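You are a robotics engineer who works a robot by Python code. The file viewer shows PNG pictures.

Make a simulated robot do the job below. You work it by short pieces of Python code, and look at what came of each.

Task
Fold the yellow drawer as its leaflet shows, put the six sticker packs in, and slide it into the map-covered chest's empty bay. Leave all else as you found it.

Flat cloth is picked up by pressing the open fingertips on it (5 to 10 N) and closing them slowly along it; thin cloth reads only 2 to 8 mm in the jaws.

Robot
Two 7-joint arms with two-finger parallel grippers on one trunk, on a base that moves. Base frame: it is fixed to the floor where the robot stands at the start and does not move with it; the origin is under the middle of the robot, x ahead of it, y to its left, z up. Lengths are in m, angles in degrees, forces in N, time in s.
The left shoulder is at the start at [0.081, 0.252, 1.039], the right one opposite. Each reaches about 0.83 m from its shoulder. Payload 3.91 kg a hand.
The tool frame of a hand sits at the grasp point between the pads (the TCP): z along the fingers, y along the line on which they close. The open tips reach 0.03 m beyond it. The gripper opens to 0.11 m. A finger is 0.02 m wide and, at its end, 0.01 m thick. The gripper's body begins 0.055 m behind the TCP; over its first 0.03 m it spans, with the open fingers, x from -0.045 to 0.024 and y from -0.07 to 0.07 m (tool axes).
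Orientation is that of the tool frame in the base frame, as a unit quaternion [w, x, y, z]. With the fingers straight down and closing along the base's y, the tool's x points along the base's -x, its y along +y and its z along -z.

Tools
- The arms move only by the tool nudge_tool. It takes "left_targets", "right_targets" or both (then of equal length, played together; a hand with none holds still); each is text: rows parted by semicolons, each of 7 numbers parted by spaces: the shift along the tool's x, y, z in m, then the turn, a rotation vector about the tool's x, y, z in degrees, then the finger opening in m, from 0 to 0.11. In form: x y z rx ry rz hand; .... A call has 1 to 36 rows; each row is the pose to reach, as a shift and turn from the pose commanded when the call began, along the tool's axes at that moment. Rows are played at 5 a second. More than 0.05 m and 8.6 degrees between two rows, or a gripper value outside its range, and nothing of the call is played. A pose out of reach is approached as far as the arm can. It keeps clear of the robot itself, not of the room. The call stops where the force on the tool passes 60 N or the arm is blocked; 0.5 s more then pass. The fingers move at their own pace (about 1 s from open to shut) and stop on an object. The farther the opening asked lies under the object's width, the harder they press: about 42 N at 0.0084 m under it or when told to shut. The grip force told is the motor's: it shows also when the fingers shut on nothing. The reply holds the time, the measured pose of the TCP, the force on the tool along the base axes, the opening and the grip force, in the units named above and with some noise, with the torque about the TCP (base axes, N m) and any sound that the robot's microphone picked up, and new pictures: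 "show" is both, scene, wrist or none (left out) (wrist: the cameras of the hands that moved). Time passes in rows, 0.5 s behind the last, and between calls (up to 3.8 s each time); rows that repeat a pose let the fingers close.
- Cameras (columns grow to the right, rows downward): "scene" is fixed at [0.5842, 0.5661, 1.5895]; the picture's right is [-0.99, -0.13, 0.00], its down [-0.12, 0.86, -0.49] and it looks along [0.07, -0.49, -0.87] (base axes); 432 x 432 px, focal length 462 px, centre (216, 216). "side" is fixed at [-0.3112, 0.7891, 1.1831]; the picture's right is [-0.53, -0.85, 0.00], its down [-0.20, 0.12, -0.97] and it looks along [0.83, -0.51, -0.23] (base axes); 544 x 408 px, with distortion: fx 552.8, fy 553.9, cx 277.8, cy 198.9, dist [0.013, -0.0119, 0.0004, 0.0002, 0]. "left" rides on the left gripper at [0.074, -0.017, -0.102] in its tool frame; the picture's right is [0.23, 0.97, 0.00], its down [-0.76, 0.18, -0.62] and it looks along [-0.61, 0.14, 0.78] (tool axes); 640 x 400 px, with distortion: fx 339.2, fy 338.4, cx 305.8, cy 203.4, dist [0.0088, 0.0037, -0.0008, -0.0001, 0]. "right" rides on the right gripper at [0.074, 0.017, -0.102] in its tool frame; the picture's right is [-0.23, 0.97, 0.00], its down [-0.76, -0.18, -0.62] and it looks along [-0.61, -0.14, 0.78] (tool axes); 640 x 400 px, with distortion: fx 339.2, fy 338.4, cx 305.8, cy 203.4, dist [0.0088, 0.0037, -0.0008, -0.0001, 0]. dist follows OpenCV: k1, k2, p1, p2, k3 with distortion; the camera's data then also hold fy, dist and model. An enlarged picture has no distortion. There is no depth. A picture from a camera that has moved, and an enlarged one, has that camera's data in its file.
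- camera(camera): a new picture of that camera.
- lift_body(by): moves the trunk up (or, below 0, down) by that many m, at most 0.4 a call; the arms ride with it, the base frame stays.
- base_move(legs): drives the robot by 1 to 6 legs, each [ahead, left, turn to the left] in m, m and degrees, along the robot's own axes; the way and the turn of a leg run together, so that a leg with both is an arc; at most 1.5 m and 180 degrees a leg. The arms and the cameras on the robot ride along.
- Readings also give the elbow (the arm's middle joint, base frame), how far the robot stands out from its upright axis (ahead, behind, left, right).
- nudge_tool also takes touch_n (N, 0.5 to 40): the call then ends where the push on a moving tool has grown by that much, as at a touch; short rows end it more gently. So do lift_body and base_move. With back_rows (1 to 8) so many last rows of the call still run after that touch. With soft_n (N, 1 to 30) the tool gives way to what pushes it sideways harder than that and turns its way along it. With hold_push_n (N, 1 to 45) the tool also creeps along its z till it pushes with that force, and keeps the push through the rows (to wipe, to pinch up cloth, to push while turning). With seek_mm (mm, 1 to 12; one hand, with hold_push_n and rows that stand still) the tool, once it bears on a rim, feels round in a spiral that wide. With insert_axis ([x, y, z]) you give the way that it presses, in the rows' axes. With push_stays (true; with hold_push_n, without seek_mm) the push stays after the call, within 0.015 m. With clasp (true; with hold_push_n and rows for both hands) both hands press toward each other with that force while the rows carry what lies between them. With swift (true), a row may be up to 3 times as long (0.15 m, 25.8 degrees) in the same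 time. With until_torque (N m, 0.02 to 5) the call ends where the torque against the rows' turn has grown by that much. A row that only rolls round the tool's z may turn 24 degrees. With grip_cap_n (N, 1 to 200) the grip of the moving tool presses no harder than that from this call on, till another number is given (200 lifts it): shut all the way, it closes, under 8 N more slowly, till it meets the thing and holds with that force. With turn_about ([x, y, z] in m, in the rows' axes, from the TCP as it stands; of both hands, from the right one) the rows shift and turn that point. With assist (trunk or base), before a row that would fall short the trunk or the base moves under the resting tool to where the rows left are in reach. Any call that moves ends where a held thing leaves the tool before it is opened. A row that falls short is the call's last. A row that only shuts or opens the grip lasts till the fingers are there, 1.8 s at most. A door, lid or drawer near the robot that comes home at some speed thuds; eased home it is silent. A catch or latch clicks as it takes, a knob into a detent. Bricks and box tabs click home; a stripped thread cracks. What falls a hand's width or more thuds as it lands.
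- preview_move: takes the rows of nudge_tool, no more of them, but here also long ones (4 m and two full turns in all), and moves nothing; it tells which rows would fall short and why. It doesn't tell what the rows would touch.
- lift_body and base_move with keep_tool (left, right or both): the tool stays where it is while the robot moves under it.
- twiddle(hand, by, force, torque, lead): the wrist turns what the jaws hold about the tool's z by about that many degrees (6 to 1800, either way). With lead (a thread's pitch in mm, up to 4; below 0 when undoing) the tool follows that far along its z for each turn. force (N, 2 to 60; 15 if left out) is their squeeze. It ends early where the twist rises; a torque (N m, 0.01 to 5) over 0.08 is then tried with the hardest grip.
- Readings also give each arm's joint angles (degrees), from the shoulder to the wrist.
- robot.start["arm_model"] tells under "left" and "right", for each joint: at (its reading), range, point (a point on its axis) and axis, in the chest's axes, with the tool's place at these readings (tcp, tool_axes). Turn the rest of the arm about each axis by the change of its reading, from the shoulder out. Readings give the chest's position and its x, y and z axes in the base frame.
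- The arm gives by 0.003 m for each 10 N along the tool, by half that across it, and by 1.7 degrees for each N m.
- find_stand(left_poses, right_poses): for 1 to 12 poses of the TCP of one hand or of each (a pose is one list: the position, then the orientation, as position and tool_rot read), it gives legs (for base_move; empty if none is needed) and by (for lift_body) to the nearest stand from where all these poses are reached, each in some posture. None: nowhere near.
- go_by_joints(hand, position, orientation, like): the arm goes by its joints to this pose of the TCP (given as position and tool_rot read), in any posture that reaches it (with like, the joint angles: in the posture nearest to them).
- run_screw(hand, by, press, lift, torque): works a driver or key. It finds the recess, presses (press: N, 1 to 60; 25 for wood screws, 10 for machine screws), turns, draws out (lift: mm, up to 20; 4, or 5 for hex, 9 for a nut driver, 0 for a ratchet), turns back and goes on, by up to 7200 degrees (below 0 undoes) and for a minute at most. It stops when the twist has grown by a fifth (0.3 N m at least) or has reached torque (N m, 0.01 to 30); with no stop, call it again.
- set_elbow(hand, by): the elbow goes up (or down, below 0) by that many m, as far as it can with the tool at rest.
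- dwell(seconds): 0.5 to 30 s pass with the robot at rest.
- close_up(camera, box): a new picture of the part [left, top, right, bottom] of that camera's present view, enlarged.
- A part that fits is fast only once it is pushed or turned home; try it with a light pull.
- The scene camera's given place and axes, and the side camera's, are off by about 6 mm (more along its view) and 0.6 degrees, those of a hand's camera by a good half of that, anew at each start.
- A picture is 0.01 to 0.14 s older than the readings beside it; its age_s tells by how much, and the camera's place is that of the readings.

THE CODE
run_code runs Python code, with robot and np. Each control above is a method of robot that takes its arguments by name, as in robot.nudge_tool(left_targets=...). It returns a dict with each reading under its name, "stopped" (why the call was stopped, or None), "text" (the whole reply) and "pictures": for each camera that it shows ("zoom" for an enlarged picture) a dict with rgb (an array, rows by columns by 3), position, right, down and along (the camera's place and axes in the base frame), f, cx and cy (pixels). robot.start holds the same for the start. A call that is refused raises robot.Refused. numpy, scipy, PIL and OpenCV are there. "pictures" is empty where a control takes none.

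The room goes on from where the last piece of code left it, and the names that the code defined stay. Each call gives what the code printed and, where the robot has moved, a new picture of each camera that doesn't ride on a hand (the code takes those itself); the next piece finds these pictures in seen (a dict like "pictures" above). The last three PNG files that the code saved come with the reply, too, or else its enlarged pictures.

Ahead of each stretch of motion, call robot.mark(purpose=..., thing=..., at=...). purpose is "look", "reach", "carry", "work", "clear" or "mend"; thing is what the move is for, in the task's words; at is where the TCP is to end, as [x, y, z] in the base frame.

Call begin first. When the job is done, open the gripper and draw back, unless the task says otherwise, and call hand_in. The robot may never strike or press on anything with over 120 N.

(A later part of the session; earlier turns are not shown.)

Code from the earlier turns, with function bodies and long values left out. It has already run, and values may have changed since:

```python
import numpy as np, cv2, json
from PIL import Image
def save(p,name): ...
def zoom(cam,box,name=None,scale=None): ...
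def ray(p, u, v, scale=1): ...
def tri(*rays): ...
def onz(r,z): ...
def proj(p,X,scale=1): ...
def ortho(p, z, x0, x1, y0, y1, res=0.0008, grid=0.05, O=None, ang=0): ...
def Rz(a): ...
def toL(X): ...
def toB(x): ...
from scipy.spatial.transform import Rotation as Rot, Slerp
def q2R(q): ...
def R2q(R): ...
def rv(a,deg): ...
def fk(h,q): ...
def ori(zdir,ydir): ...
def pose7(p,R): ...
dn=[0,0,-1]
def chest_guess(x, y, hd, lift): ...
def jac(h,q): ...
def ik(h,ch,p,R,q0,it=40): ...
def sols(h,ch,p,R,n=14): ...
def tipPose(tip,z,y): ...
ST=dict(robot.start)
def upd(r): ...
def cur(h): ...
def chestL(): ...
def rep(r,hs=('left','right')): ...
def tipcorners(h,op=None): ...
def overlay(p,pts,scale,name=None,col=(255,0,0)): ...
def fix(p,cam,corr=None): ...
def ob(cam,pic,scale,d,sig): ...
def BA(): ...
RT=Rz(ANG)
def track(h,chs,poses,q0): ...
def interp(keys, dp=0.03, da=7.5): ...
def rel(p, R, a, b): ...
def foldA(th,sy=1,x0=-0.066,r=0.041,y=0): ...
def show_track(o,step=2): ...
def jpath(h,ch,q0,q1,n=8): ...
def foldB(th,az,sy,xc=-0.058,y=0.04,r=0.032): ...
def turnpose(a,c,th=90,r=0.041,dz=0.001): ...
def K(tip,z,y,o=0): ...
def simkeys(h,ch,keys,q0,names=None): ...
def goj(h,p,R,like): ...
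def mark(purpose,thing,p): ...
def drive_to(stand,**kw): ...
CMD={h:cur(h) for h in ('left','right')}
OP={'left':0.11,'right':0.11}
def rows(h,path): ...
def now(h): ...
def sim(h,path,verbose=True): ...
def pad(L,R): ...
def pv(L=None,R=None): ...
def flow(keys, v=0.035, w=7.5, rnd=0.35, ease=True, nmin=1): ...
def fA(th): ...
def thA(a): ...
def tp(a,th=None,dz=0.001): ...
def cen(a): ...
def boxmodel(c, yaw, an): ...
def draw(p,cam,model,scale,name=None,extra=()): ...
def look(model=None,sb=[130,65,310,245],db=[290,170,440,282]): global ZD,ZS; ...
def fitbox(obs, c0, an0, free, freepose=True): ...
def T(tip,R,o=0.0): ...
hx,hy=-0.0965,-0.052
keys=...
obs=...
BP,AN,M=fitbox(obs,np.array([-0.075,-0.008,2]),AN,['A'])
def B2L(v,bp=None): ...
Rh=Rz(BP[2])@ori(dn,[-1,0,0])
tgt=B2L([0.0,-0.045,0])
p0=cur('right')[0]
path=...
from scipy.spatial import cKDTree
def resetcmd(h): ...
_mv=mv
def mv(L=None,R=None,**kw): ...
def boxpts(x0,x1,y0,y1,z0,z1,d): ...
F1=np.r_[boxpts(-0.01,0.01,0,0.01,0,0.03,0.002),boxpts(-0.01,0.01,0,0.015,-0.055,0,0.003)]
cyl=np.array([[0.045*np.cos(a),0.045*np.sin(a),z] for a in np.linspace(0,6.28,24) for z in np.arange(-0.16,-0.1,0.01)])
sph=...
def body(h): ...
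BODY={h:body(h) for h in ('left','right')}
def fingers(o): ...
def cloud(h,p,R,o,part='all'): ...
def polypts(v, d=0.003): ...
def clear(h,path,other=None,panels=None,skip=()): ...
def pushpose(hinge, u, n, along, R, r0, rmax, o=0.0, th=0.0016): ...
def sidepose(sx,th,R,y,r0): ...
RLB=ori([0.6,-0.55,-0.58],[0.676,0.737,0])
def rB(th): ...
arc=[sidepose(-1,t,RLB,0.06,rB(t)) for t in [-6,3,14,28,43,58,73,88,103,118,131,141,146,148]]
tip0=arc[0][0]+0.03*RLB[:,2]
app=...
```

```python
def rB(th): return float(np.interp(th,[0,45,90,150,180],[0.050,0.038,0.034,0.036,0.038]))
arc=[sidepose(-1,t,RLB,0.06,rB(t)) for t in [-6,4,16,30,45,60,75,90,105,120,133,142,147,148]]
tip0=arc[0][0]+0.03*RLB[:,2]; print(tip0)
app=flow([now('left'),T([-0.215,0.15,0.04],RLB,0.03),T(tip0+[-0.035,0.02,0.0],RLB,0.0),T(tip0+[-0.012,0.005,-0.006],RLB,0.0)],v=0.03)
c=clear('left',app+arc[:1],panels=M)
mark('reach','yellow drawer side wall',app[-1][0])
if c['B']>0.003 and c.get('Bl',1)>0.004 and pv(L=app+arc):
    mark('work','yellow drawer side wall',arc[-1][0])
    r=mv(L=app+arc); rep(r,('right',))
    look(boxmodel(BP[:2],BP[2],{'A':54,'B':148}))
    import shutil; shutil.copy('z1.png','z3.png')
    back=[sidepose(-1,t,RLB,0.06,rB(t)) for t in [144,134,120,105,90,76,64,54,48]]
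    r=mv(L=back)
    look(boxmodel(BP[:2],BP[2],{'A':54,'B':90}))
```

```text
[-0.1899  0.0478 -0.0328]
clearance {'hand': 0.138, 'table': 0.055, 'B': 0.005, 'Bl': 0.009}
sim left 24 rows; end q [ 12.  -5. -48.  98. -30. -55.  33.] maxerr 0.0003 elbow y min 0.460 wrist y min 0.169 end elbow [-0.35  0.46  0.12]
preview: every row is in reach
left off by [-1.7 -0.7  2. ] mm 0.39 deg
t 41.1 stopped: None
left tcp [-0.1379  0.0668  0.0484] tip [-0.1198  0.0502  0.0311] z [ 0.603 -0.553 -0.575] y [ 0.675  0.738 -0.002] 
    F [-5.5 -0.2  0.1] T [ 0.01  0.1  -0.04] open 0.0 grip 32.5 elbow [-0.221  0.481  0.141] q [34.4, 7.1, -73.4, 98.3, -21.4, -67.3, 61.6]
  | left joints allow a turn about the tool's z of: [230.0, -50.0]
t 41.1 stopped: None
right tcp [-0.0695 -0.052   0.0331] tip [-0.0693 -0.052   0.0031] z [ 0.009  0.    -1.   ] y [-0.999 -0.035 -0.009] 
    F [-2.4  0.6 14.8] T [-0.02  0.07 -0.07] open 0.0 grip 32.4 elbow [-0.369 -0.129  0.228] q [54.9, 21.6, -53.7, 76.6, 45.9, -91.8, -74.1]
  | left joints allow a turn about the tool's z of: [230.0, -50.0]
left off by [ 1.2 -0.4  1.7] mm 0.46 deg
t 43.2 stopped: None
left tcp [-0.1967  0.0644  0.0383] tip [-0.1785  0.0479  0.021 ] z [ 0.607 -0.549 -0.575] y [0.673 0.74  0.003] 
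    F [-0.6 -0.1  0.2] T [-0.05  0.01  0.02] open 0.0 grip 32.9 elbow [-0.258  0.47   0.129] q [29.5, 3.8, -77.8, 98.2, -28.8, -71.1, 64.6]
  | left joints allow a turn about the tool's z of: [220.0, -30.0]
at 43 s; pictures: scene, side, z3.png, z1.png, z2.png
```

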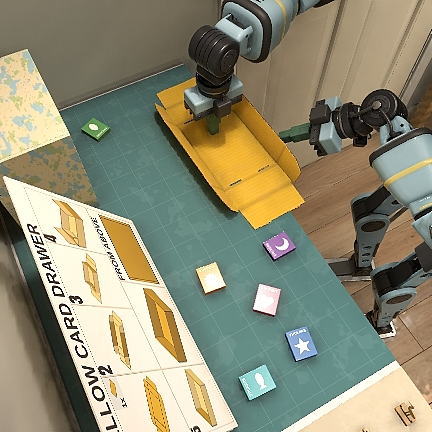

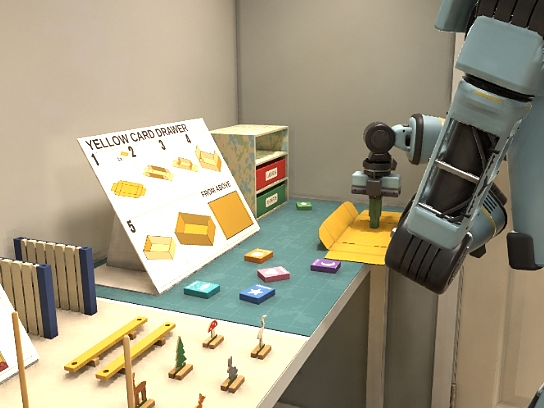

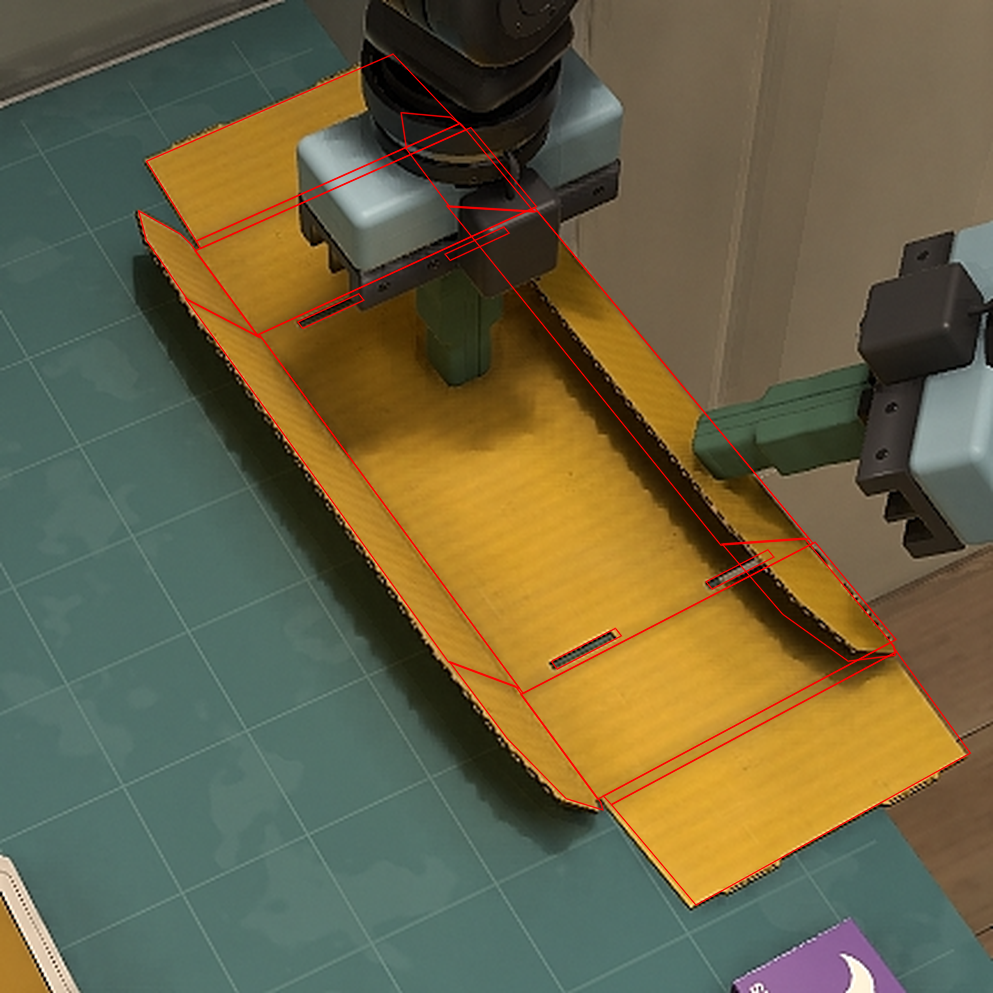

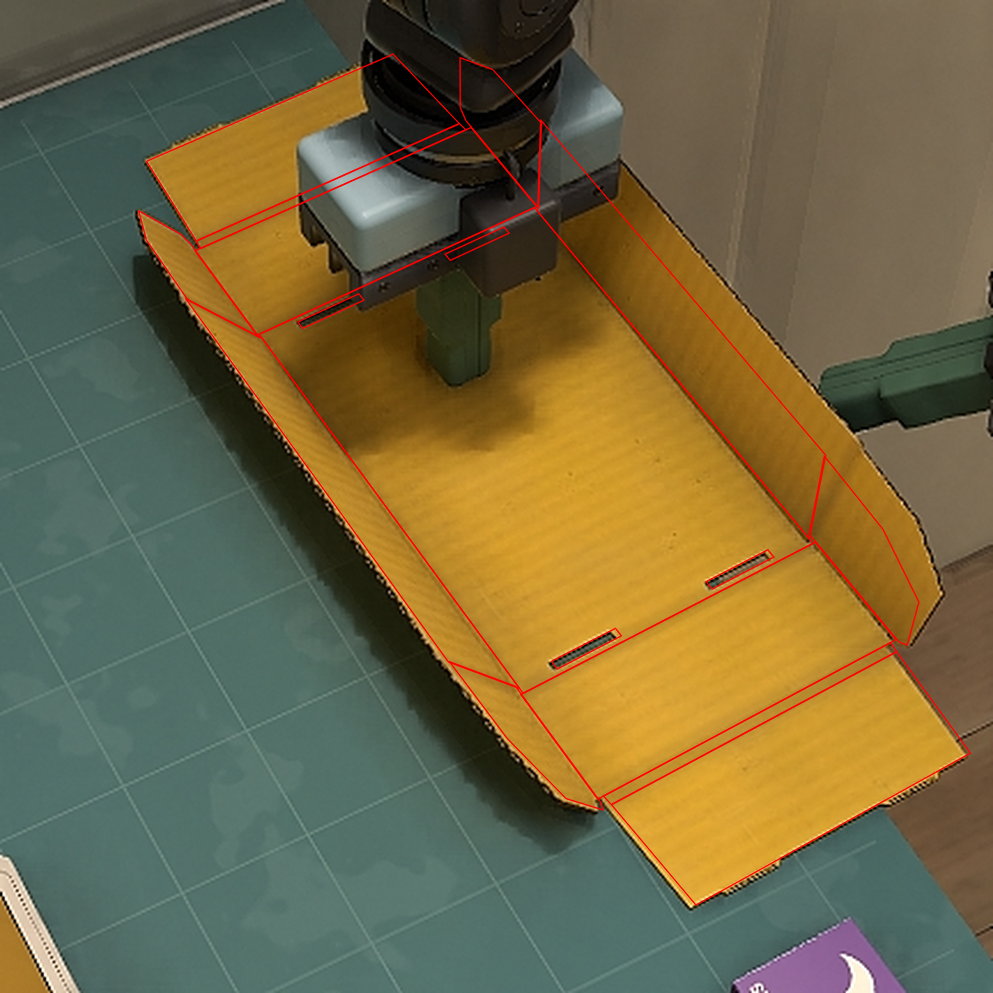

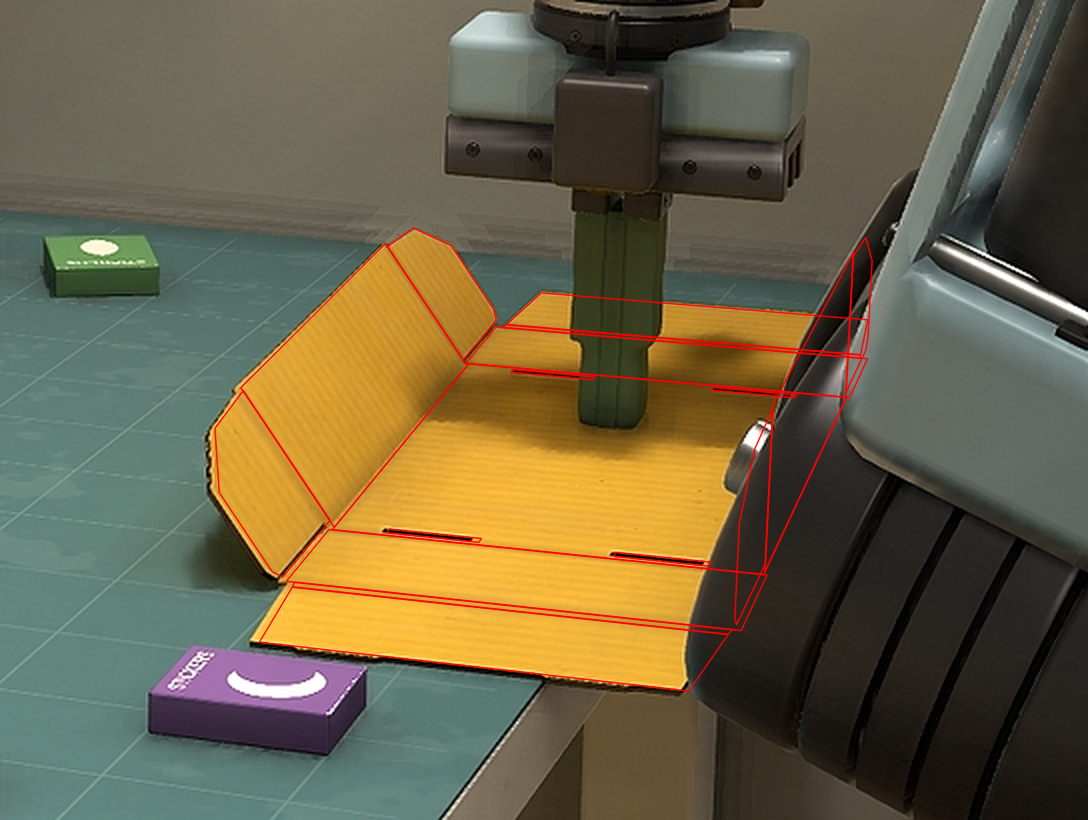

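```python
base_obs=[('scene',ZS,2.3,'slot11',(1,2),(551,667)),('scene',ZS,2.3,'slot11',(0,3),(615,636)),('scene',ZS,2.3,'slot-11',(0,3),(706,585)),('scene',ZS,2.3,'slot-11',(1,2),(768,554)),('scene',ZS,2.3,'il',1,(692,907)),('scene',ZS,2.3,'il',2,(965,756)),('scene',ZS,2.3,'ir',1,(146,159)),('side',ZD,2,'il',1,(251,641)),('side',ZD,2,'Al',3,(209,488)),('side',ZD,2,'Al',4,(208,427))]
_=fitbox(base_obs+[('scene',ZS,2.3,'Bl',3,(855,652)),('scene',ZS,2.3,'B',1,(737,533))],BP,{'A':54,'B':140},['A','B'])
BP,AN,M=fitbox(base_obs+[('scene',ZS,2.3,'Bl',3,(941,593)),('scene',ZS,2.3,'Bl',4,(913,513)),('scene',ZS,2.3,'B',1,(857,437))],BP,{'A':54,'B':70},['A','B'])
print(Rz(-BP[2])@(cur('right')[0]+0.03*cur('right')[1][:,2]-np.r_[BP[:2],0]))
draw(ZS,'scene',M,2.3,'z1.png',extra=[toL(v) for v in tipcorners('left',0).values()]+[toL(v) for v in tipcorners('right',0).values()]);
```

```text
c [-0.0743 -0.0066] yaw 2.18 {'A': 53.6, 'B': 137.4} res [-0. -0.  0. -2.  0.  3.  0.  2. -2.  1.  1.  1.  1.  2.  0. -0.  3.  4. -0.  1. -0.  0. -4. -4.]
c [-0.074  -0.0073] yaw 2.34 {'A': 53.2, 'B': 70.4} res [-1. -1. -1. -3. -1.  1. -1.  0. -2. -1.  0. -1. -1.  1.  2. -1.  3.  4. -0.  1. -2.  0.  1.  4.  2.  5.]
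[ 0.0031 -0.0448  0.0031]
at 43 s; pictures: z1.png
```

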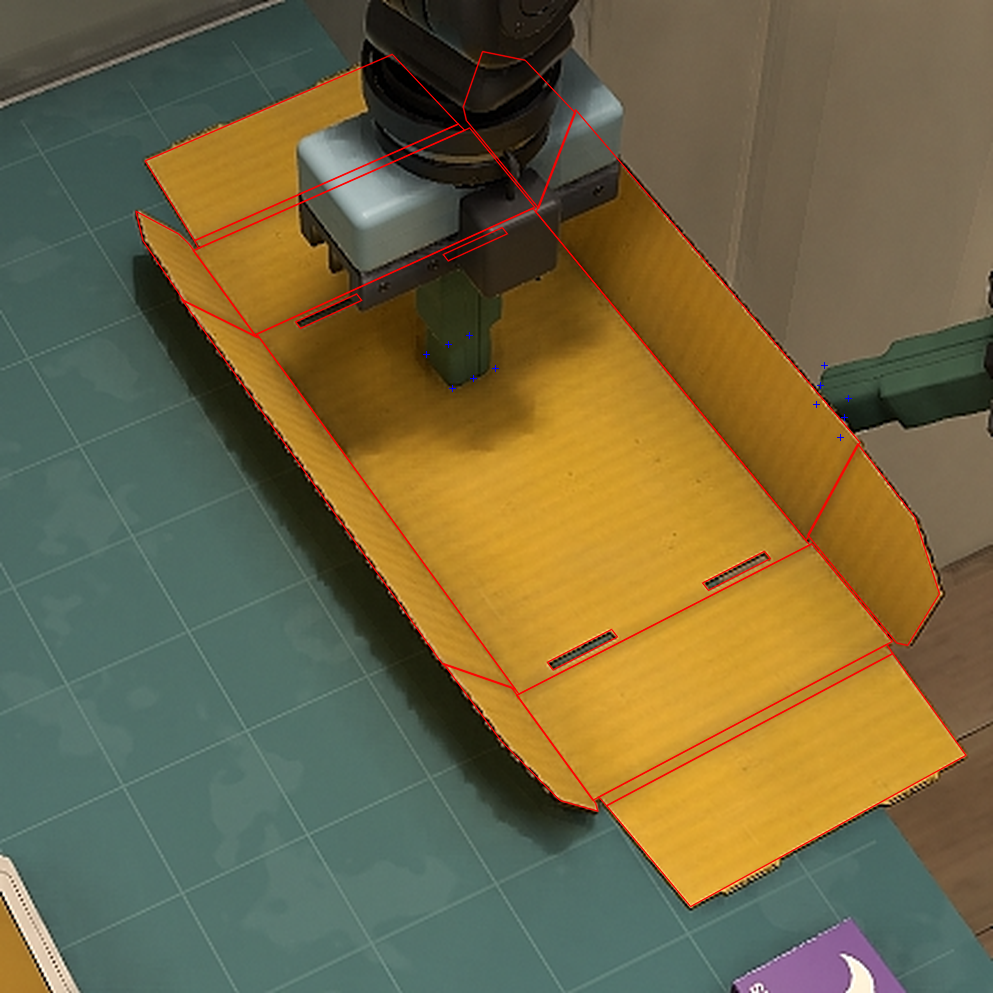

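```python
def rB(th): return float(np.interp(th,[0,45,90,150,180],[0.050,0.038,0.034,0.038,0.040]))
fw=[sidepose(-1,t,RLB,0.06,rB(t)) for t in [60,78,98,118,136,152,164,172,175,175]]
bk=[sidepose(-1,t,RLB,0.06,rB(t)) for t in [170,158,142,124,108,94,84,78]]
print([ (a[0]+0.03*RLB[:,2]).round(3) for a in fw[-3:]])
c=clear('left',fw)
mark('work','yellow drawer side wall',fw[-1][0])
if pv(L=fw+bk):
    r=mv(L=fw); look(boxmodel(BP[:2],BP[2],{'A':54,'B':170})); ZSmax=ZS; shutil.copy('z1.png','z3.png')
    r=mv(L=bk); look(boxmodel(BP[:2],BP[2],{'A':54,'B':90}))
```

```text
[array([-0.104,  0.051,  0.017]), array([-0.103,  0.052,  0.015]), array([-0.103,  0.052,  0.015])]
clearance {'hand': 0.082, 'table': 0.007}
sim left 18 rows; end q [ 31.   5. -76. 100. -26. -71.  63.] maxerr 0.0002 elbow y min 0.473 wrist y min 0.170 end elbow [-0.25  0.47  0.14]
preview: every row is in reach
  (cmd reset to measured)
left off by [-7.3 -1.   9.2] mm 0.81 deg
t 45.4 stopped: None
left tcp [-0.1286  0.0671  0.0414] tip [-0.1106  0.0502  0.0243] z [ 0.599 -0.561 -0.571] y [ 0.68   0.733 -0.007] 
    F [-13.3   4.5  17.3] T [-0.05  0.04 -0.03] open 0.0 grip 32.4 elbow [-0.22   0.48   0.144] q [34.6, 7.5, -72.8, 96.2, -21.3, -64.3, 62.2]
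  | left joints allow a turn about the tool's z of: [310.0, -60.0]
  (cmd reset to measured)
left off by [ 7.2 -1.1 -7.9] mm 0.59 deg
t 49.0 stopped: None
left tcp [-0.1739  0.0644  0.0423] tip [-0.1558  0.0481  0.0247] z [ 0.602 -0.543 -0.585] y [0.674 0.739 0.008] 
    F [ 0.7 -0.2  0.2] T [0.   0.   0.01] open 0.0 grip 32.3 elbow [-0.245  0.471  0.135] q [31.3, 4.8, -75.7, 98.4, -25.6, -70.3, 62.5]
  | left joints allow a turn about the tool's z of: [230.0, -40.0]
at 49 s; pictures: scene, side, z3.png, z1.png, z2.png
```

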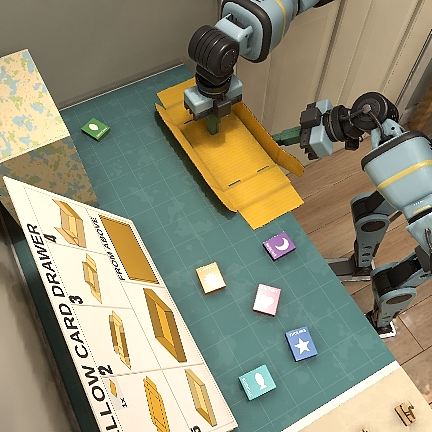

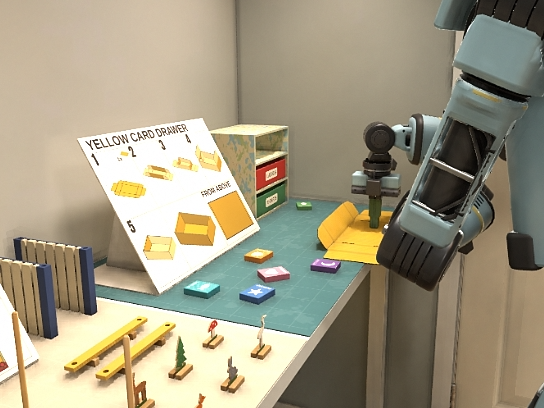

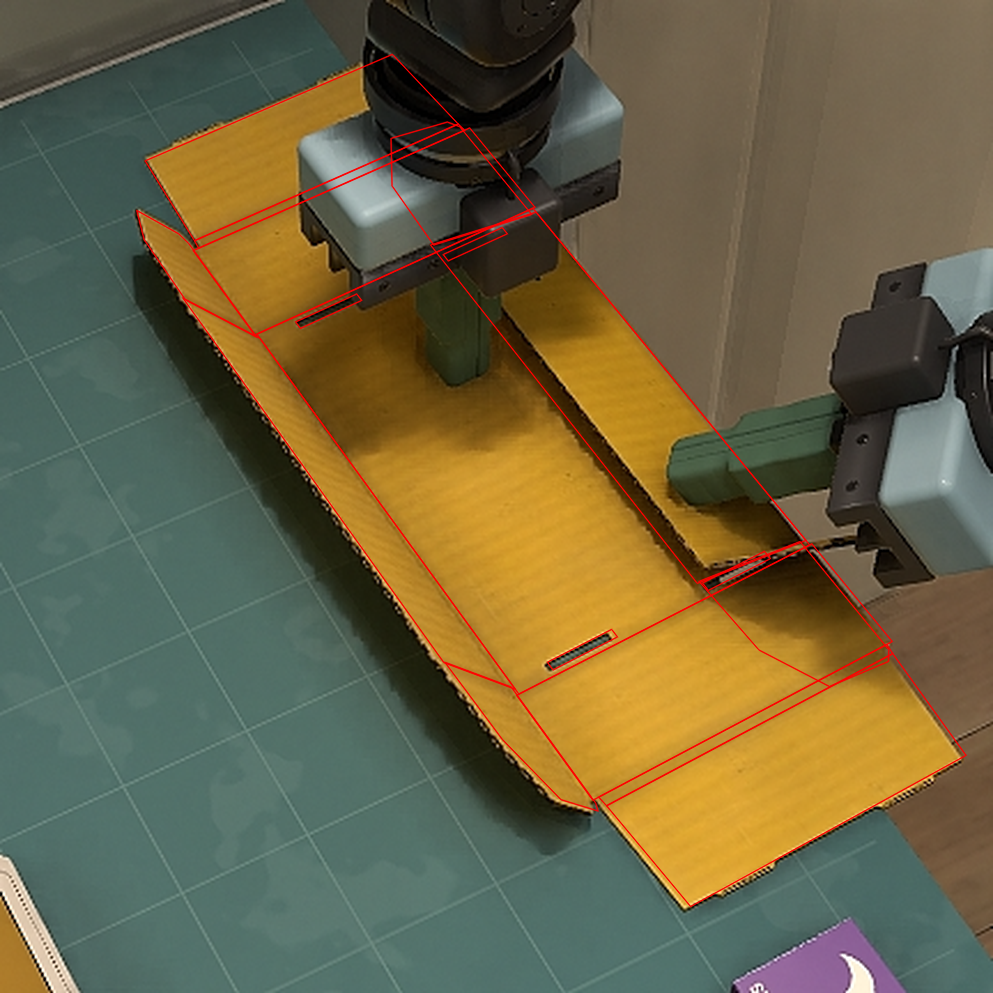

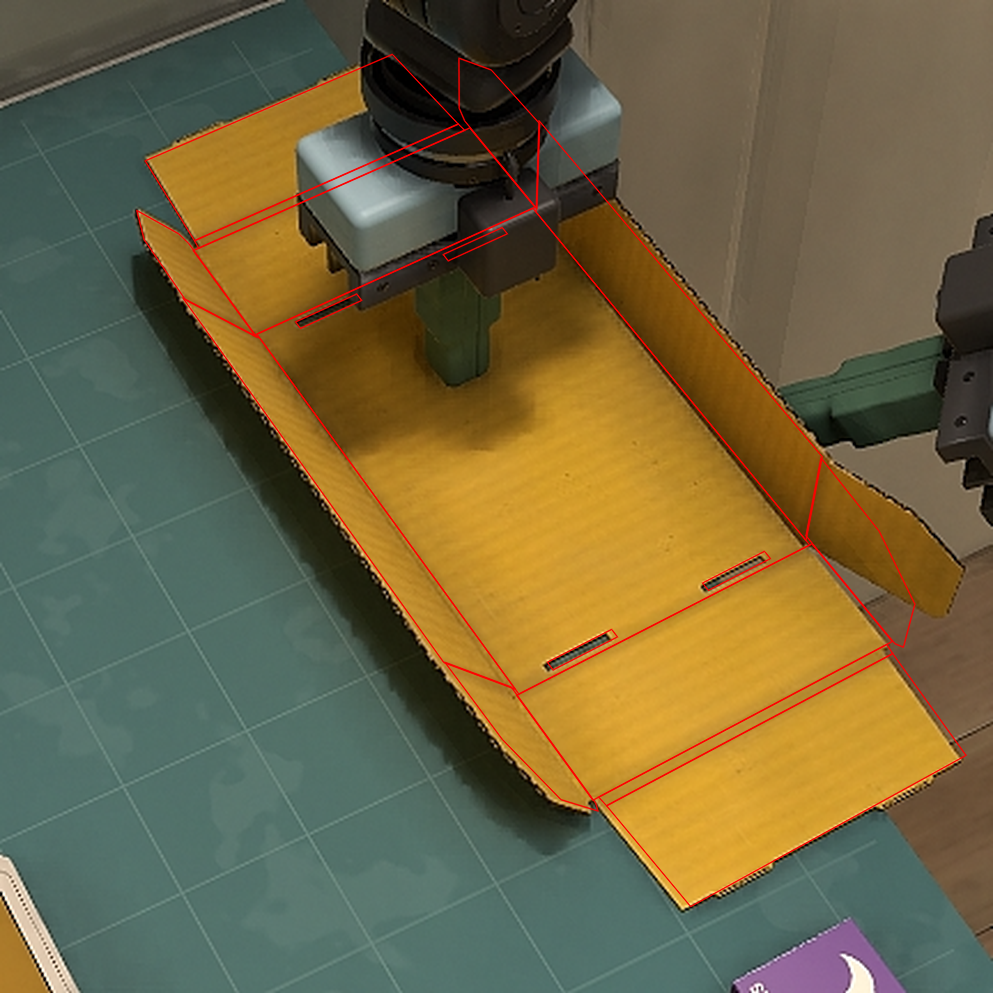

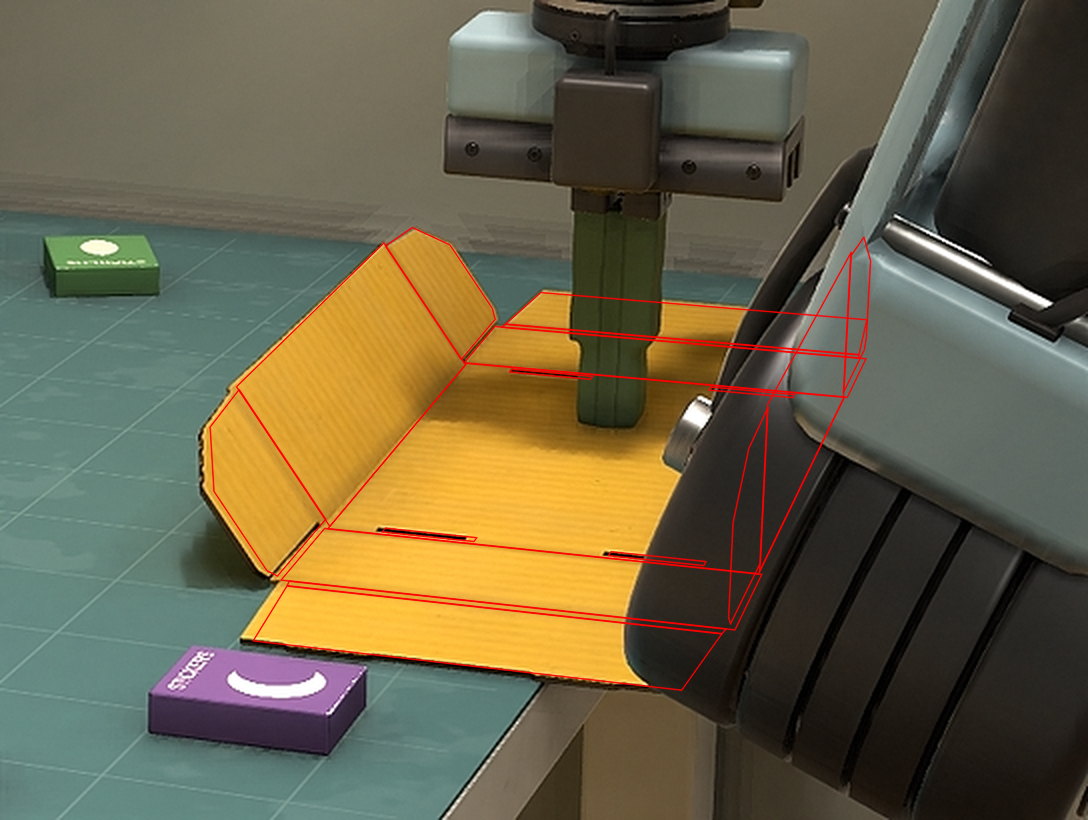

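```python
base_obs=[('scene',ZS,2.3,'slot11',(1,2),(546,668)),('scene',ZS,2.3,'slot11',(0,3),(610,637)),('scene',ZS,2.3,'slot-11',(0,3),(701,587)),('scene',ZS,2.3,'slot-11',(1,2),(763,557)),('scene',ZS,2.3,'il',1,(684,909)),('scene',ZS,2.3,'ir',1,(146,159)),('side',ZD,2,'il',1,(241,638)),('side',ZD,2,'Al',3,(201,487)),('side',ZD,2,'Al',4,(201,426))]
_=fitbox(base_obs+[('scene',ZS,2.3,'B',1,(705,569)),('scene',ZS,2.3,'Bl',2,(860,540))],BP,{'A':54,'B':160,'Bl':-70},['A','B','Bl'])
BP,AN,M=fitbox(base_obs+[('scene',ZS,2.3,'Bl',3,(962,570)),('scene',ZS,2.3,'Bl',4,(916,513)),('scene',ZS,2.3,'B',1,(825,456)),('scene',ZS,2.3,'Bl',2,(946,613))],BP,{'A':54,'B':88,'Bl':-25},['A','B','Bl'])
LC=robot.camera(camera='left')['pictures']['left']; draw(LC,'left',M,2,'z2.png')
RC=robot.camera(camera='right')['pictures']['right']; draw(RC,'right',M,2,'z3.png')
Image.fromarray(ZSmax['rgb'][190:330,270:432]).resize((972,840),Image.LANCZOS).save('z1.png')
```

```text
c [-0.0731 -0.0079] yaw 1.76 {'A': 52.5, 'B': 173.5, 'Bl': -52.0} res [ -2.  -2.  -1.  -4.  -1.   0.  -0.  -1.  -3.  -2.  -0.  -2.   3.  -0.   3.   3.  -0.   1. -15.  20.  16.  -5.]
c [-0.0728 -0.0069] yaw 1.76 {'A': 53.4, 'B': 85.6, 'Bl': -24.3} res [-1. -0. -1. -1.  0.  3.  1.  2. -2.  1.  0.  0.  1.  1.  3.  3. -0.  0.  1. -1. -4. -3.  2.  1.  0.  2.]
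at 49 s; pictures: z2.png, z3.png, z1.png
```

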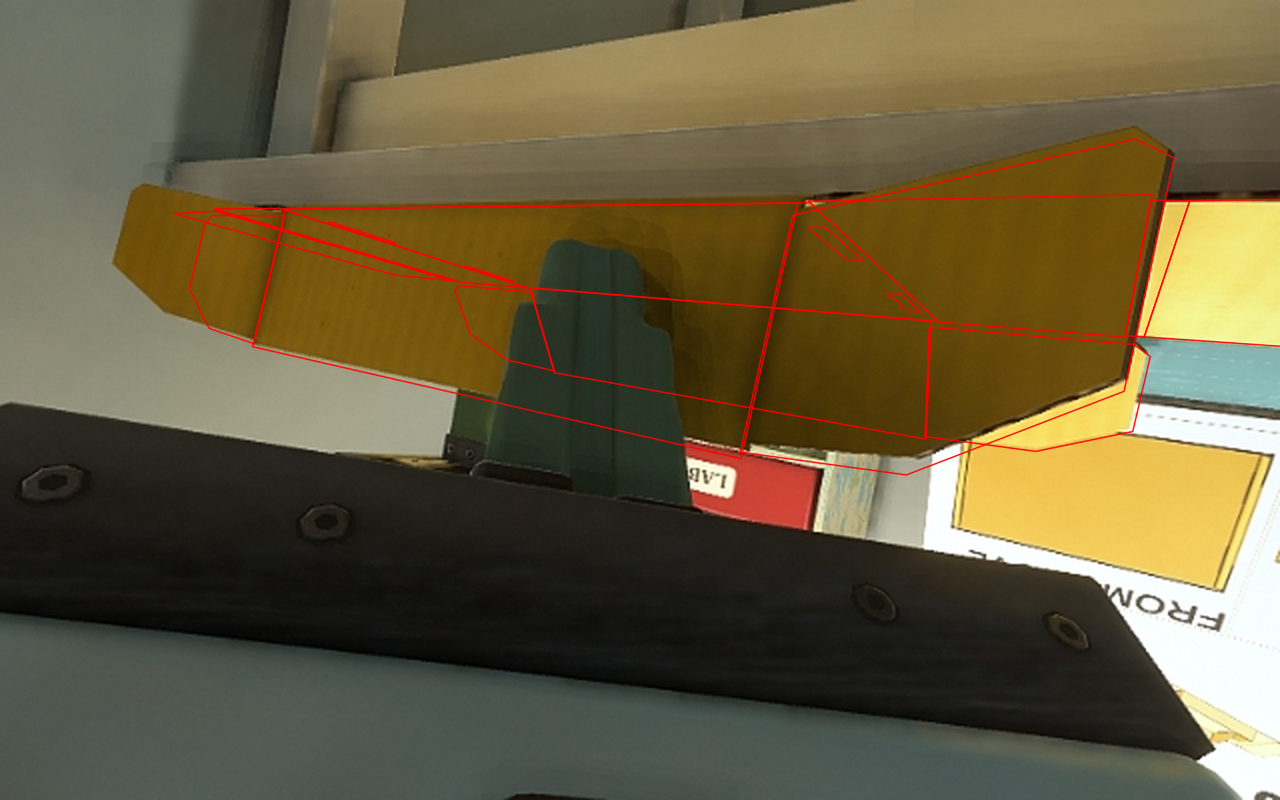

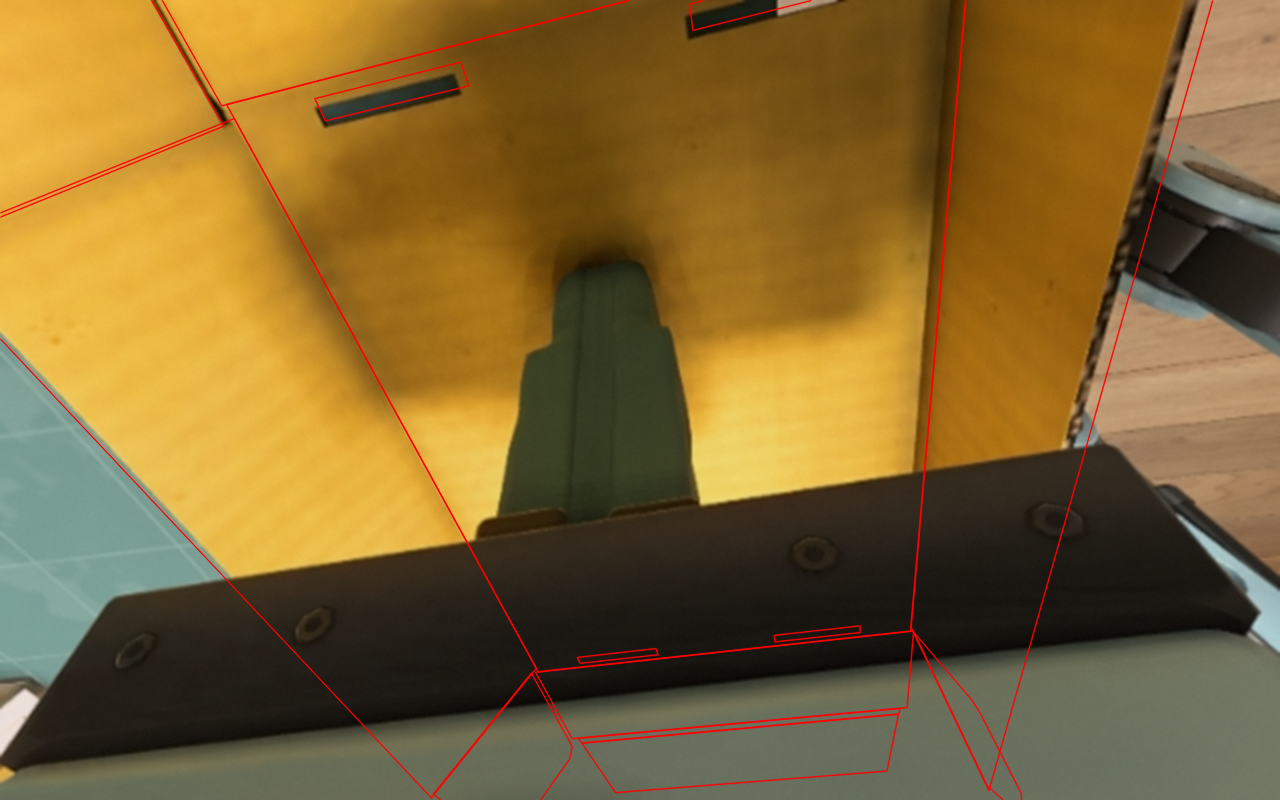

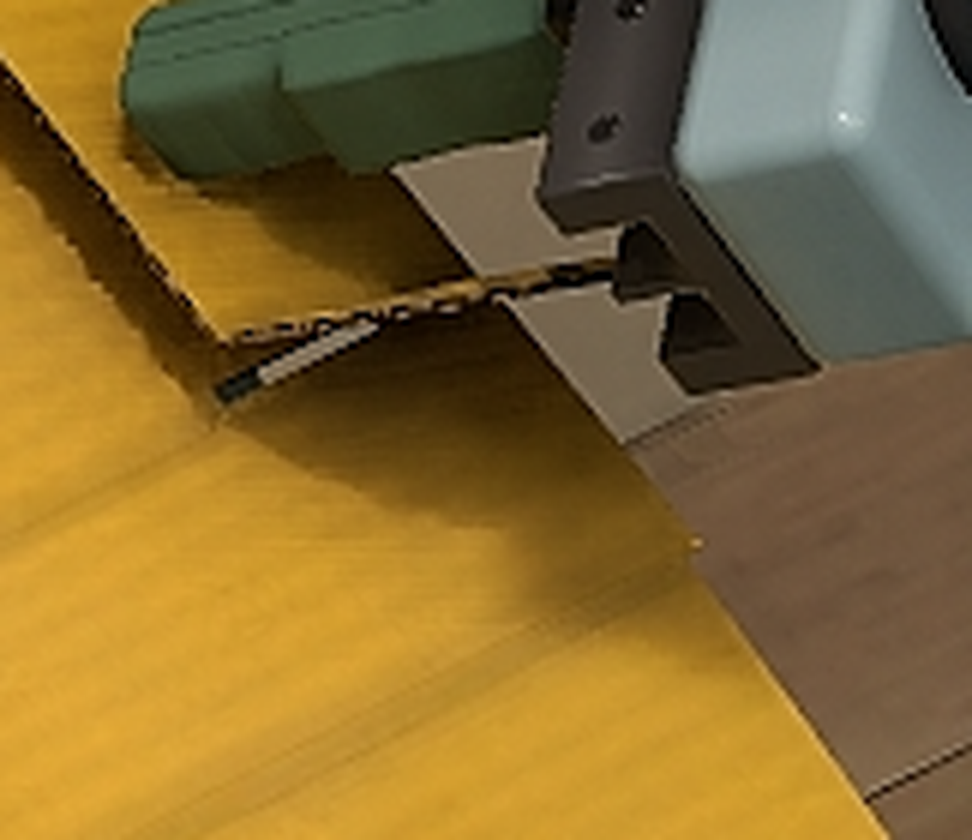

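```python
AN.update(B=87,Bl=-27,Br=-27); M=boxmodel(BP[:2],BP[2],AN)
RLA=Rz(BP[2])@ori([0.08,-0.42,-0.9],[0,1,0])
def rA(th): return float(np.interp(th,[45,90,130,165],[0.028,0.030,0.040,0.046]))
ths=[46,60,78,96,114,130,143,152,158,160]
arc=[sidepose(1,t,RLA,0.06,rA(t)) for t in ths]
tips=lambda P:np.array([a[0]+0.03*a[1][:,2] for a in P])
print(tips(arc))
t0=tips(arc)[0]
Rm=Slerp([0,1],Rot.from_matrix([RLB,RLA]))
app=flow([now('left'),T([-0.162,0.052,0.075],Rm(0.25).as_matrix()),T([-0.06,0.058,0.08],Rm(0.7).as_matrix()),T([t0[0]+0.004,t0[1],0.07],RLA),T(t0+[0.002,0,0.004],RLA)],v=0.035)
c=clear('left',app,panels=M); c2=clear('left',app+arc)
for t,a in zip(ths,arc):
    m=boxmodel(BP[:2],BP[2],dict(AN,A=max(t,54))); tr=cKDTree(np.r_[polypts(m['A']),polypts(m['Al']),polypts(m['B']),polypts(m['Bl'])]); print(t,'%.3f'%tr.query(cloud('left',*a,'b'))[0].min(),end='; ')
ok=pv(L=app+arc)
```

```text
[[ 0.0417  0.0567 -0.0088]
 [ 0.031   0.0563  0.0113]
 [ 0.0154  0.0559  0.0263]
 [-0.0009  0.0554  0.0339]
 [-0.0125  0.055   0.0393]
 [-0.0256  0.0546  0.0399]
 [-0.036   0.0543  0.0359]
 [-0.0429  0.0541  0.0313]
 [-0.0474  0.0539  0.0265]
 [-0.0486  0.0539  0.0251]]
clearance {'hand': 0.03, 'table': -0.01, 'base': 0.024, 'A': 0.008, 'Al': 0.009, 'B': 0.003, 'Bl': 0.023}
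clearance {'hand': 0.03, 'table': -0.014}
46 0.006; 60 0.023; 78 0.032; 96 0.038; 114 0.046; 130 0.053; 143 0.057; 152 0.059; 158 0.058; 160 0.058; sim left 23 rows; end q [ 38.  -6. -37.  82.  19. -82.  62.] maxerr 0.0002 elbow y min 0.387 wrist y min 0.146 end elbow [-0.22  0.41  0.16]
preview: every row is in reach
at 49 s; pictures: scene, side
```

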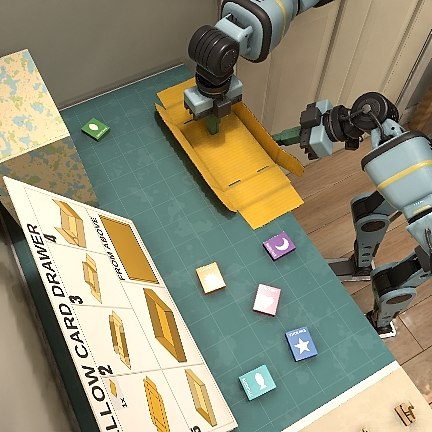

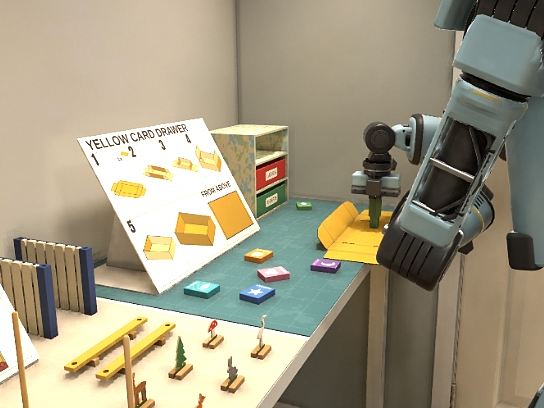

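```python
arc=[T([0.036,0.0565,0.028],RLA),T([0.018,0.056,0.029],RLA)]+[sidepose(1,t,RLA,0.06,rA(t)) for t in [96,114,130,143,152,158,160,160]]
app=flow([now('left'),T([-0.165,0.052,0.078],Rm(0.2).as_matrix()),T([-0.06,0.06,0.08],Rm(0.7).as_matrix()),T([0.045,0.057,0.072],RLA),T([0.046,0.057,0.032],RLA)],v=0.035)
c=clear('left',app,panels=M); c2=clear('left',app+arc)
bk=[sidepose(1,t,RLA,0.06,rA(t)) for t in [156,146,132,116,100,86]]+[T([0.018,0.056,0.030],RLA),T([0.024,0.058,0.030],RLA)]
if c['A']>0.002 and c['B']>0.002 and pv(L=app+arc):
    mark('work','yellow drawer side wall',arc[-1][0])
    r=mv(L=app+arc); look(boxmodel(BP[:2],BP[2],dict(AN,A=155))); ZSmax=ZS; shutil.copy('z2.png','z3.png')
    CMD['left']=(arc[-1][0].copy(),arc[-1][1].copy())
    r=mv(L=bk); look(boxmodel(BP[:2],BP[2],dict(AN,A=83)))
```

```text
clearance {'hand': 0.031, 'table': 0.027, 'base': 0.025, 'A': 0.013, 'Al': 0.02, 'B': 0.004, 'Bl': 0.023}
clearance {'hand': 0.031, 'table': 0.02}
sim left 22 rows; end q [ 38.  -6. -37.  82.  19. -82.  62.] maxerr 0.0002 elbow y min 0.389 wrist y min 0.146 end elbow [-0.22  0.41  0.16]
preview: every row is in reach
left off by [6.2 0.6 2.3] mm 0.93 deg
t 53.7 stopped: None
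left tcp [-0.0452  0.067   0.0545] tip [-0.042   0.0543  0.0275] z [ 0.108 -0.423 -0.899] y [ 0.008  0.905 -0.425] 
    F [10.7  0.5  6. ] T [-0.05 -0.3   0.02] open 0.0 grip 32.3 elbow [-0.219  0.412  0.163] q [38.0, -5.3, -36.8, 82.0, 18.9, -81.8, 62.7]
  | left joints allow a turn about the tool's z of: [300.0, -20.0]
left off by [ 2.3  1.5 -2. ] mm 0.12 deg
t 58.0 stopped: None
left tcp [0.0235 0.072  0.0551] tip [0.0262 0.0595 0.028 ] z [ 0.093 -0.419 -0.903] y [ 0.007  0.907 -0.42 ] 
    F [-0.2  0.2  0.5] T [-0.02  0.02 -0.01] open 0.0 grip 32.3 elbow [-0.181  0.398  0.194] q [46.7, -5.5, -31.9, 67.9, 24.5, -78.1, 55.2]
  | left joints allow a turn about the tool's z of: [260.0, -50.0]
at 58 s; pictures: scene, side, z3.png, z1.png, z2.png
```

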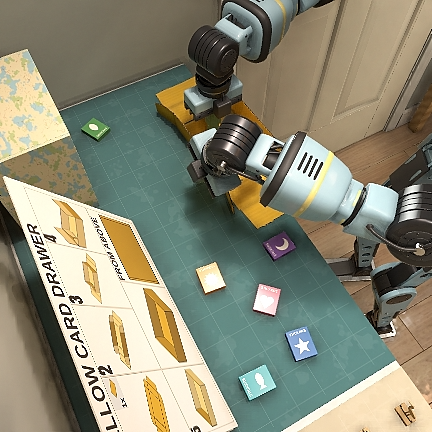

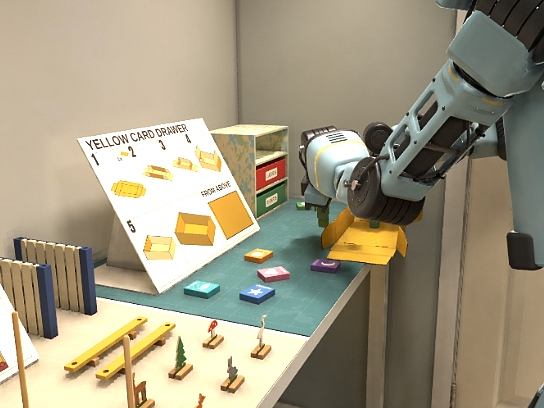

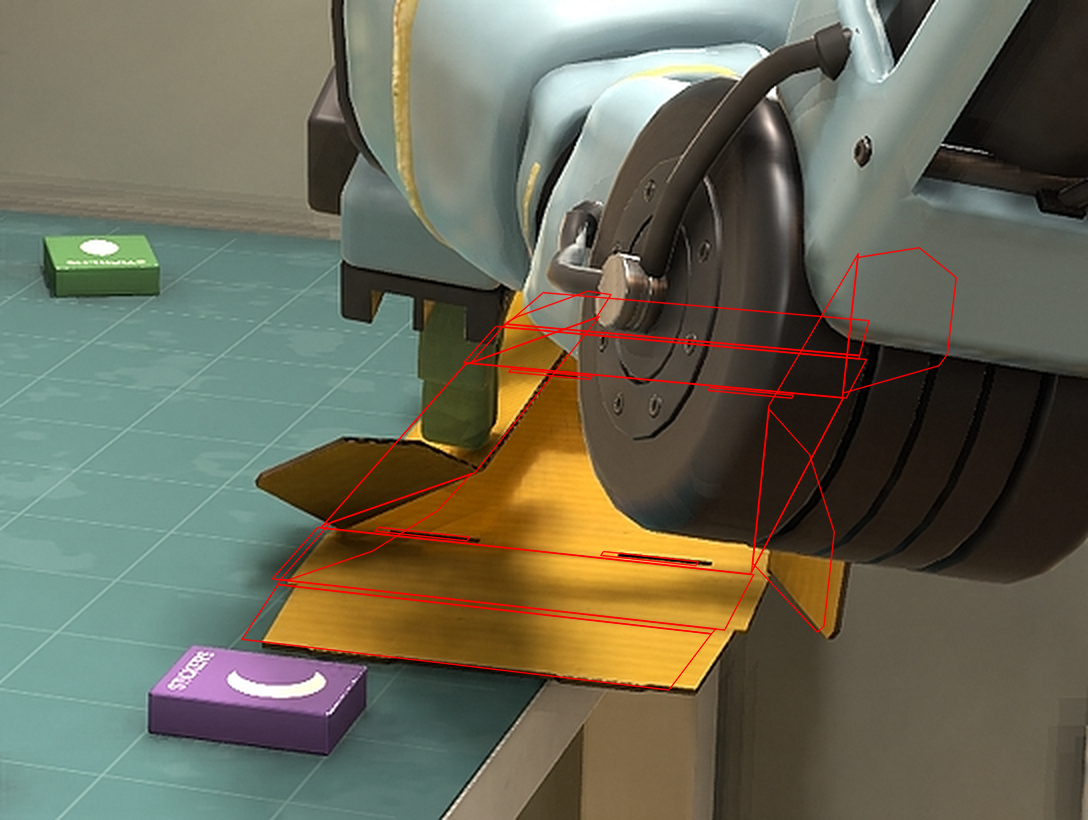

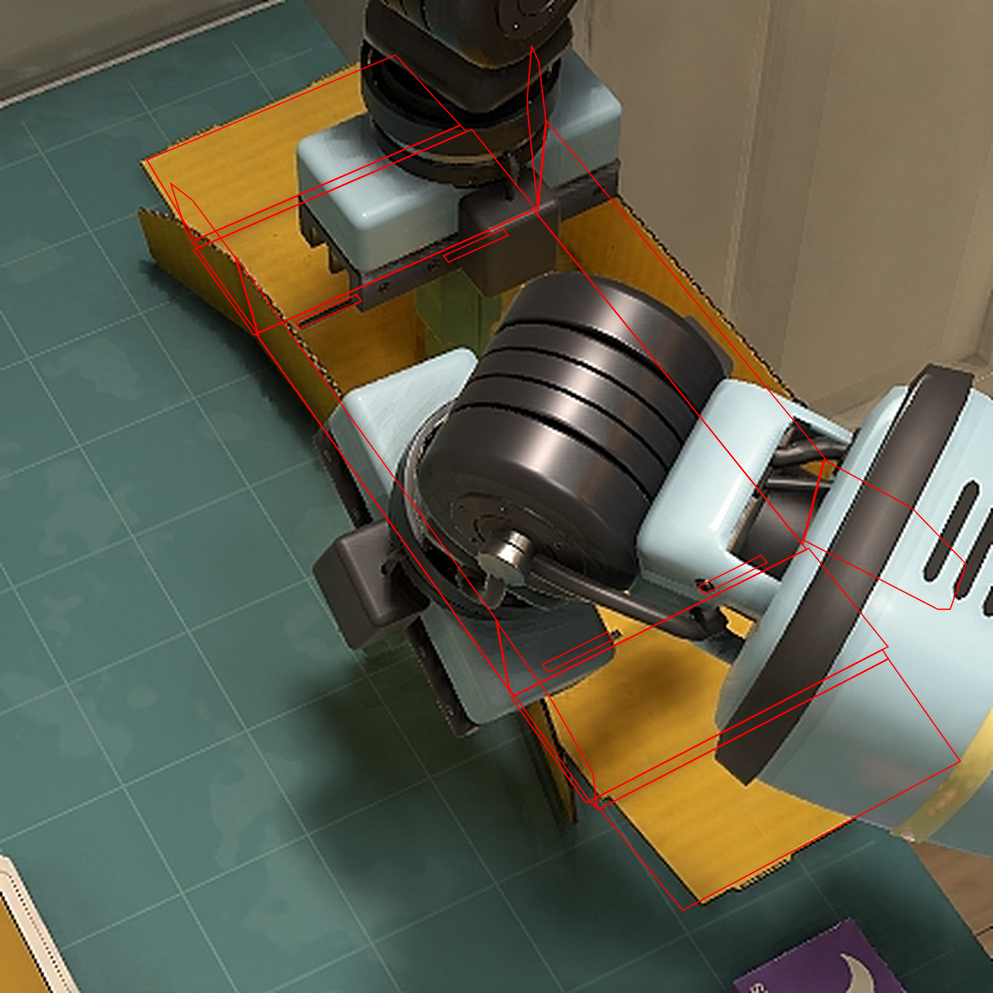

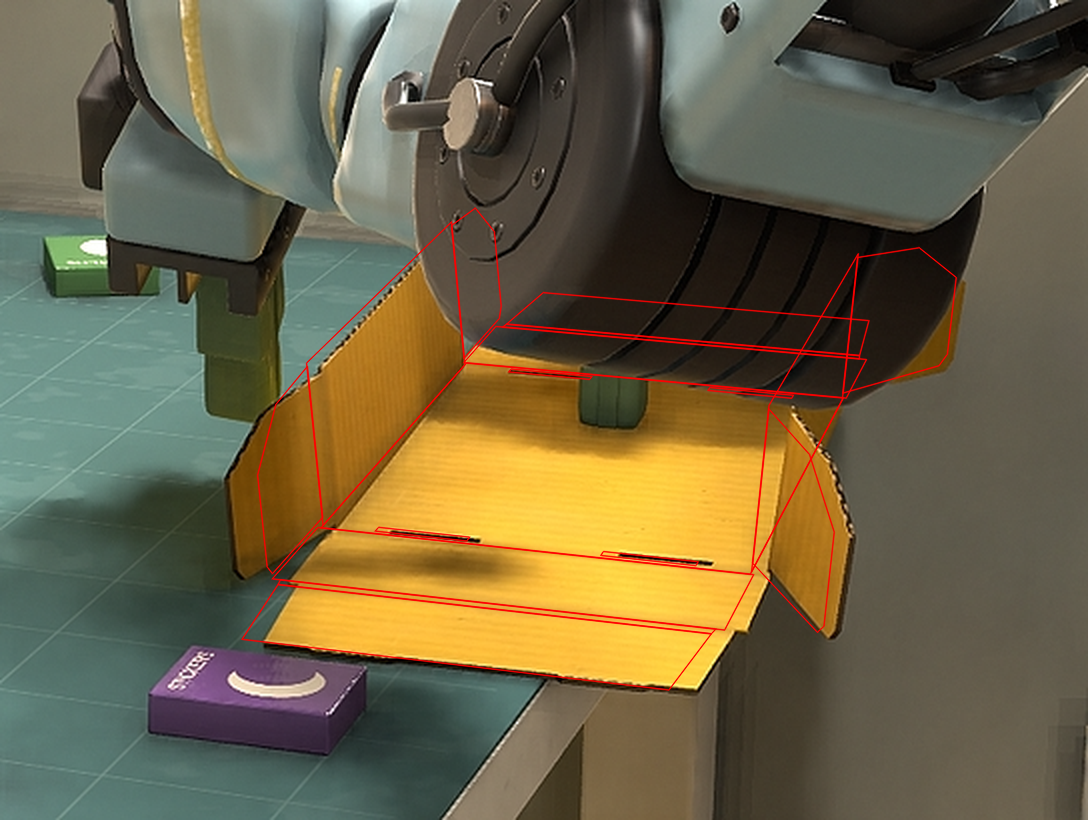

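```python
obs=[('scene',ZS,2.3,'il',1,(703,903)),('scene',ZS,2.3,'ir',1,(142,163)),('scene',ZS,2.3,'Ar',3,(140,211)),('scene',ZS,2.3,'slot1-1',(1,2),(297,328)),
('side',ZD,2,'il',1,(266,642)),('side',ZD,2,'il',2,(697,687)),('side',ZD,2,'slot11',(1,2),(390,533)),('side',ZD,2,'slot11',(0,3),(480,540)),('side',ZD,2,'slot-11',(0,3),(619,555)),('side',ZD,2,'slot-11',(1,2),(712,563)),
('side',ZD,2,'Al',3,(231,476)),('side',ZD,2,'Al',2,(237,570)),('side',ZD,2,'Al',4,(262,415)),('side',ZD,2,'A',1,(317,370)),('side',ZD,2,'Bl',3,(850,537)),('side',ZD,2,'Bl',2,(836,630)),('side',ZD,2,'B',1,(788,405))]
BP,AN,M=fitbox(obs,BP,dict(A=82,B=87,Al=-14,Ar=-14,Bl=-27,Br=-27),['A','B','Al','Ar','Bl'])
draw(ZD,'side',M,2,'z2.png')
LC=robot.camera(camera='left')['pictures']['left']; draw(LC,'left',M,2,'z3.png');
```

```text
c [-0.075  -0.0065] yaw 3.24 {'A': 82.3, 'B': 85.4, 'Al': -13.3, 'Ar': -13.4, 'Bl': -24.3, 'Br': -27.0} res [-0.  1. -0.  2. -2. -2.  1. -0. -1.  2. -0.  4. -0. -1.  2.  1. -2. -1.  0.  1. -3.  3.  2.  0.  1. -7.  0. -4. -0. -2.  0. -2.  2.  1.]
at 58 s; pictures: z2.png, z3.png
```

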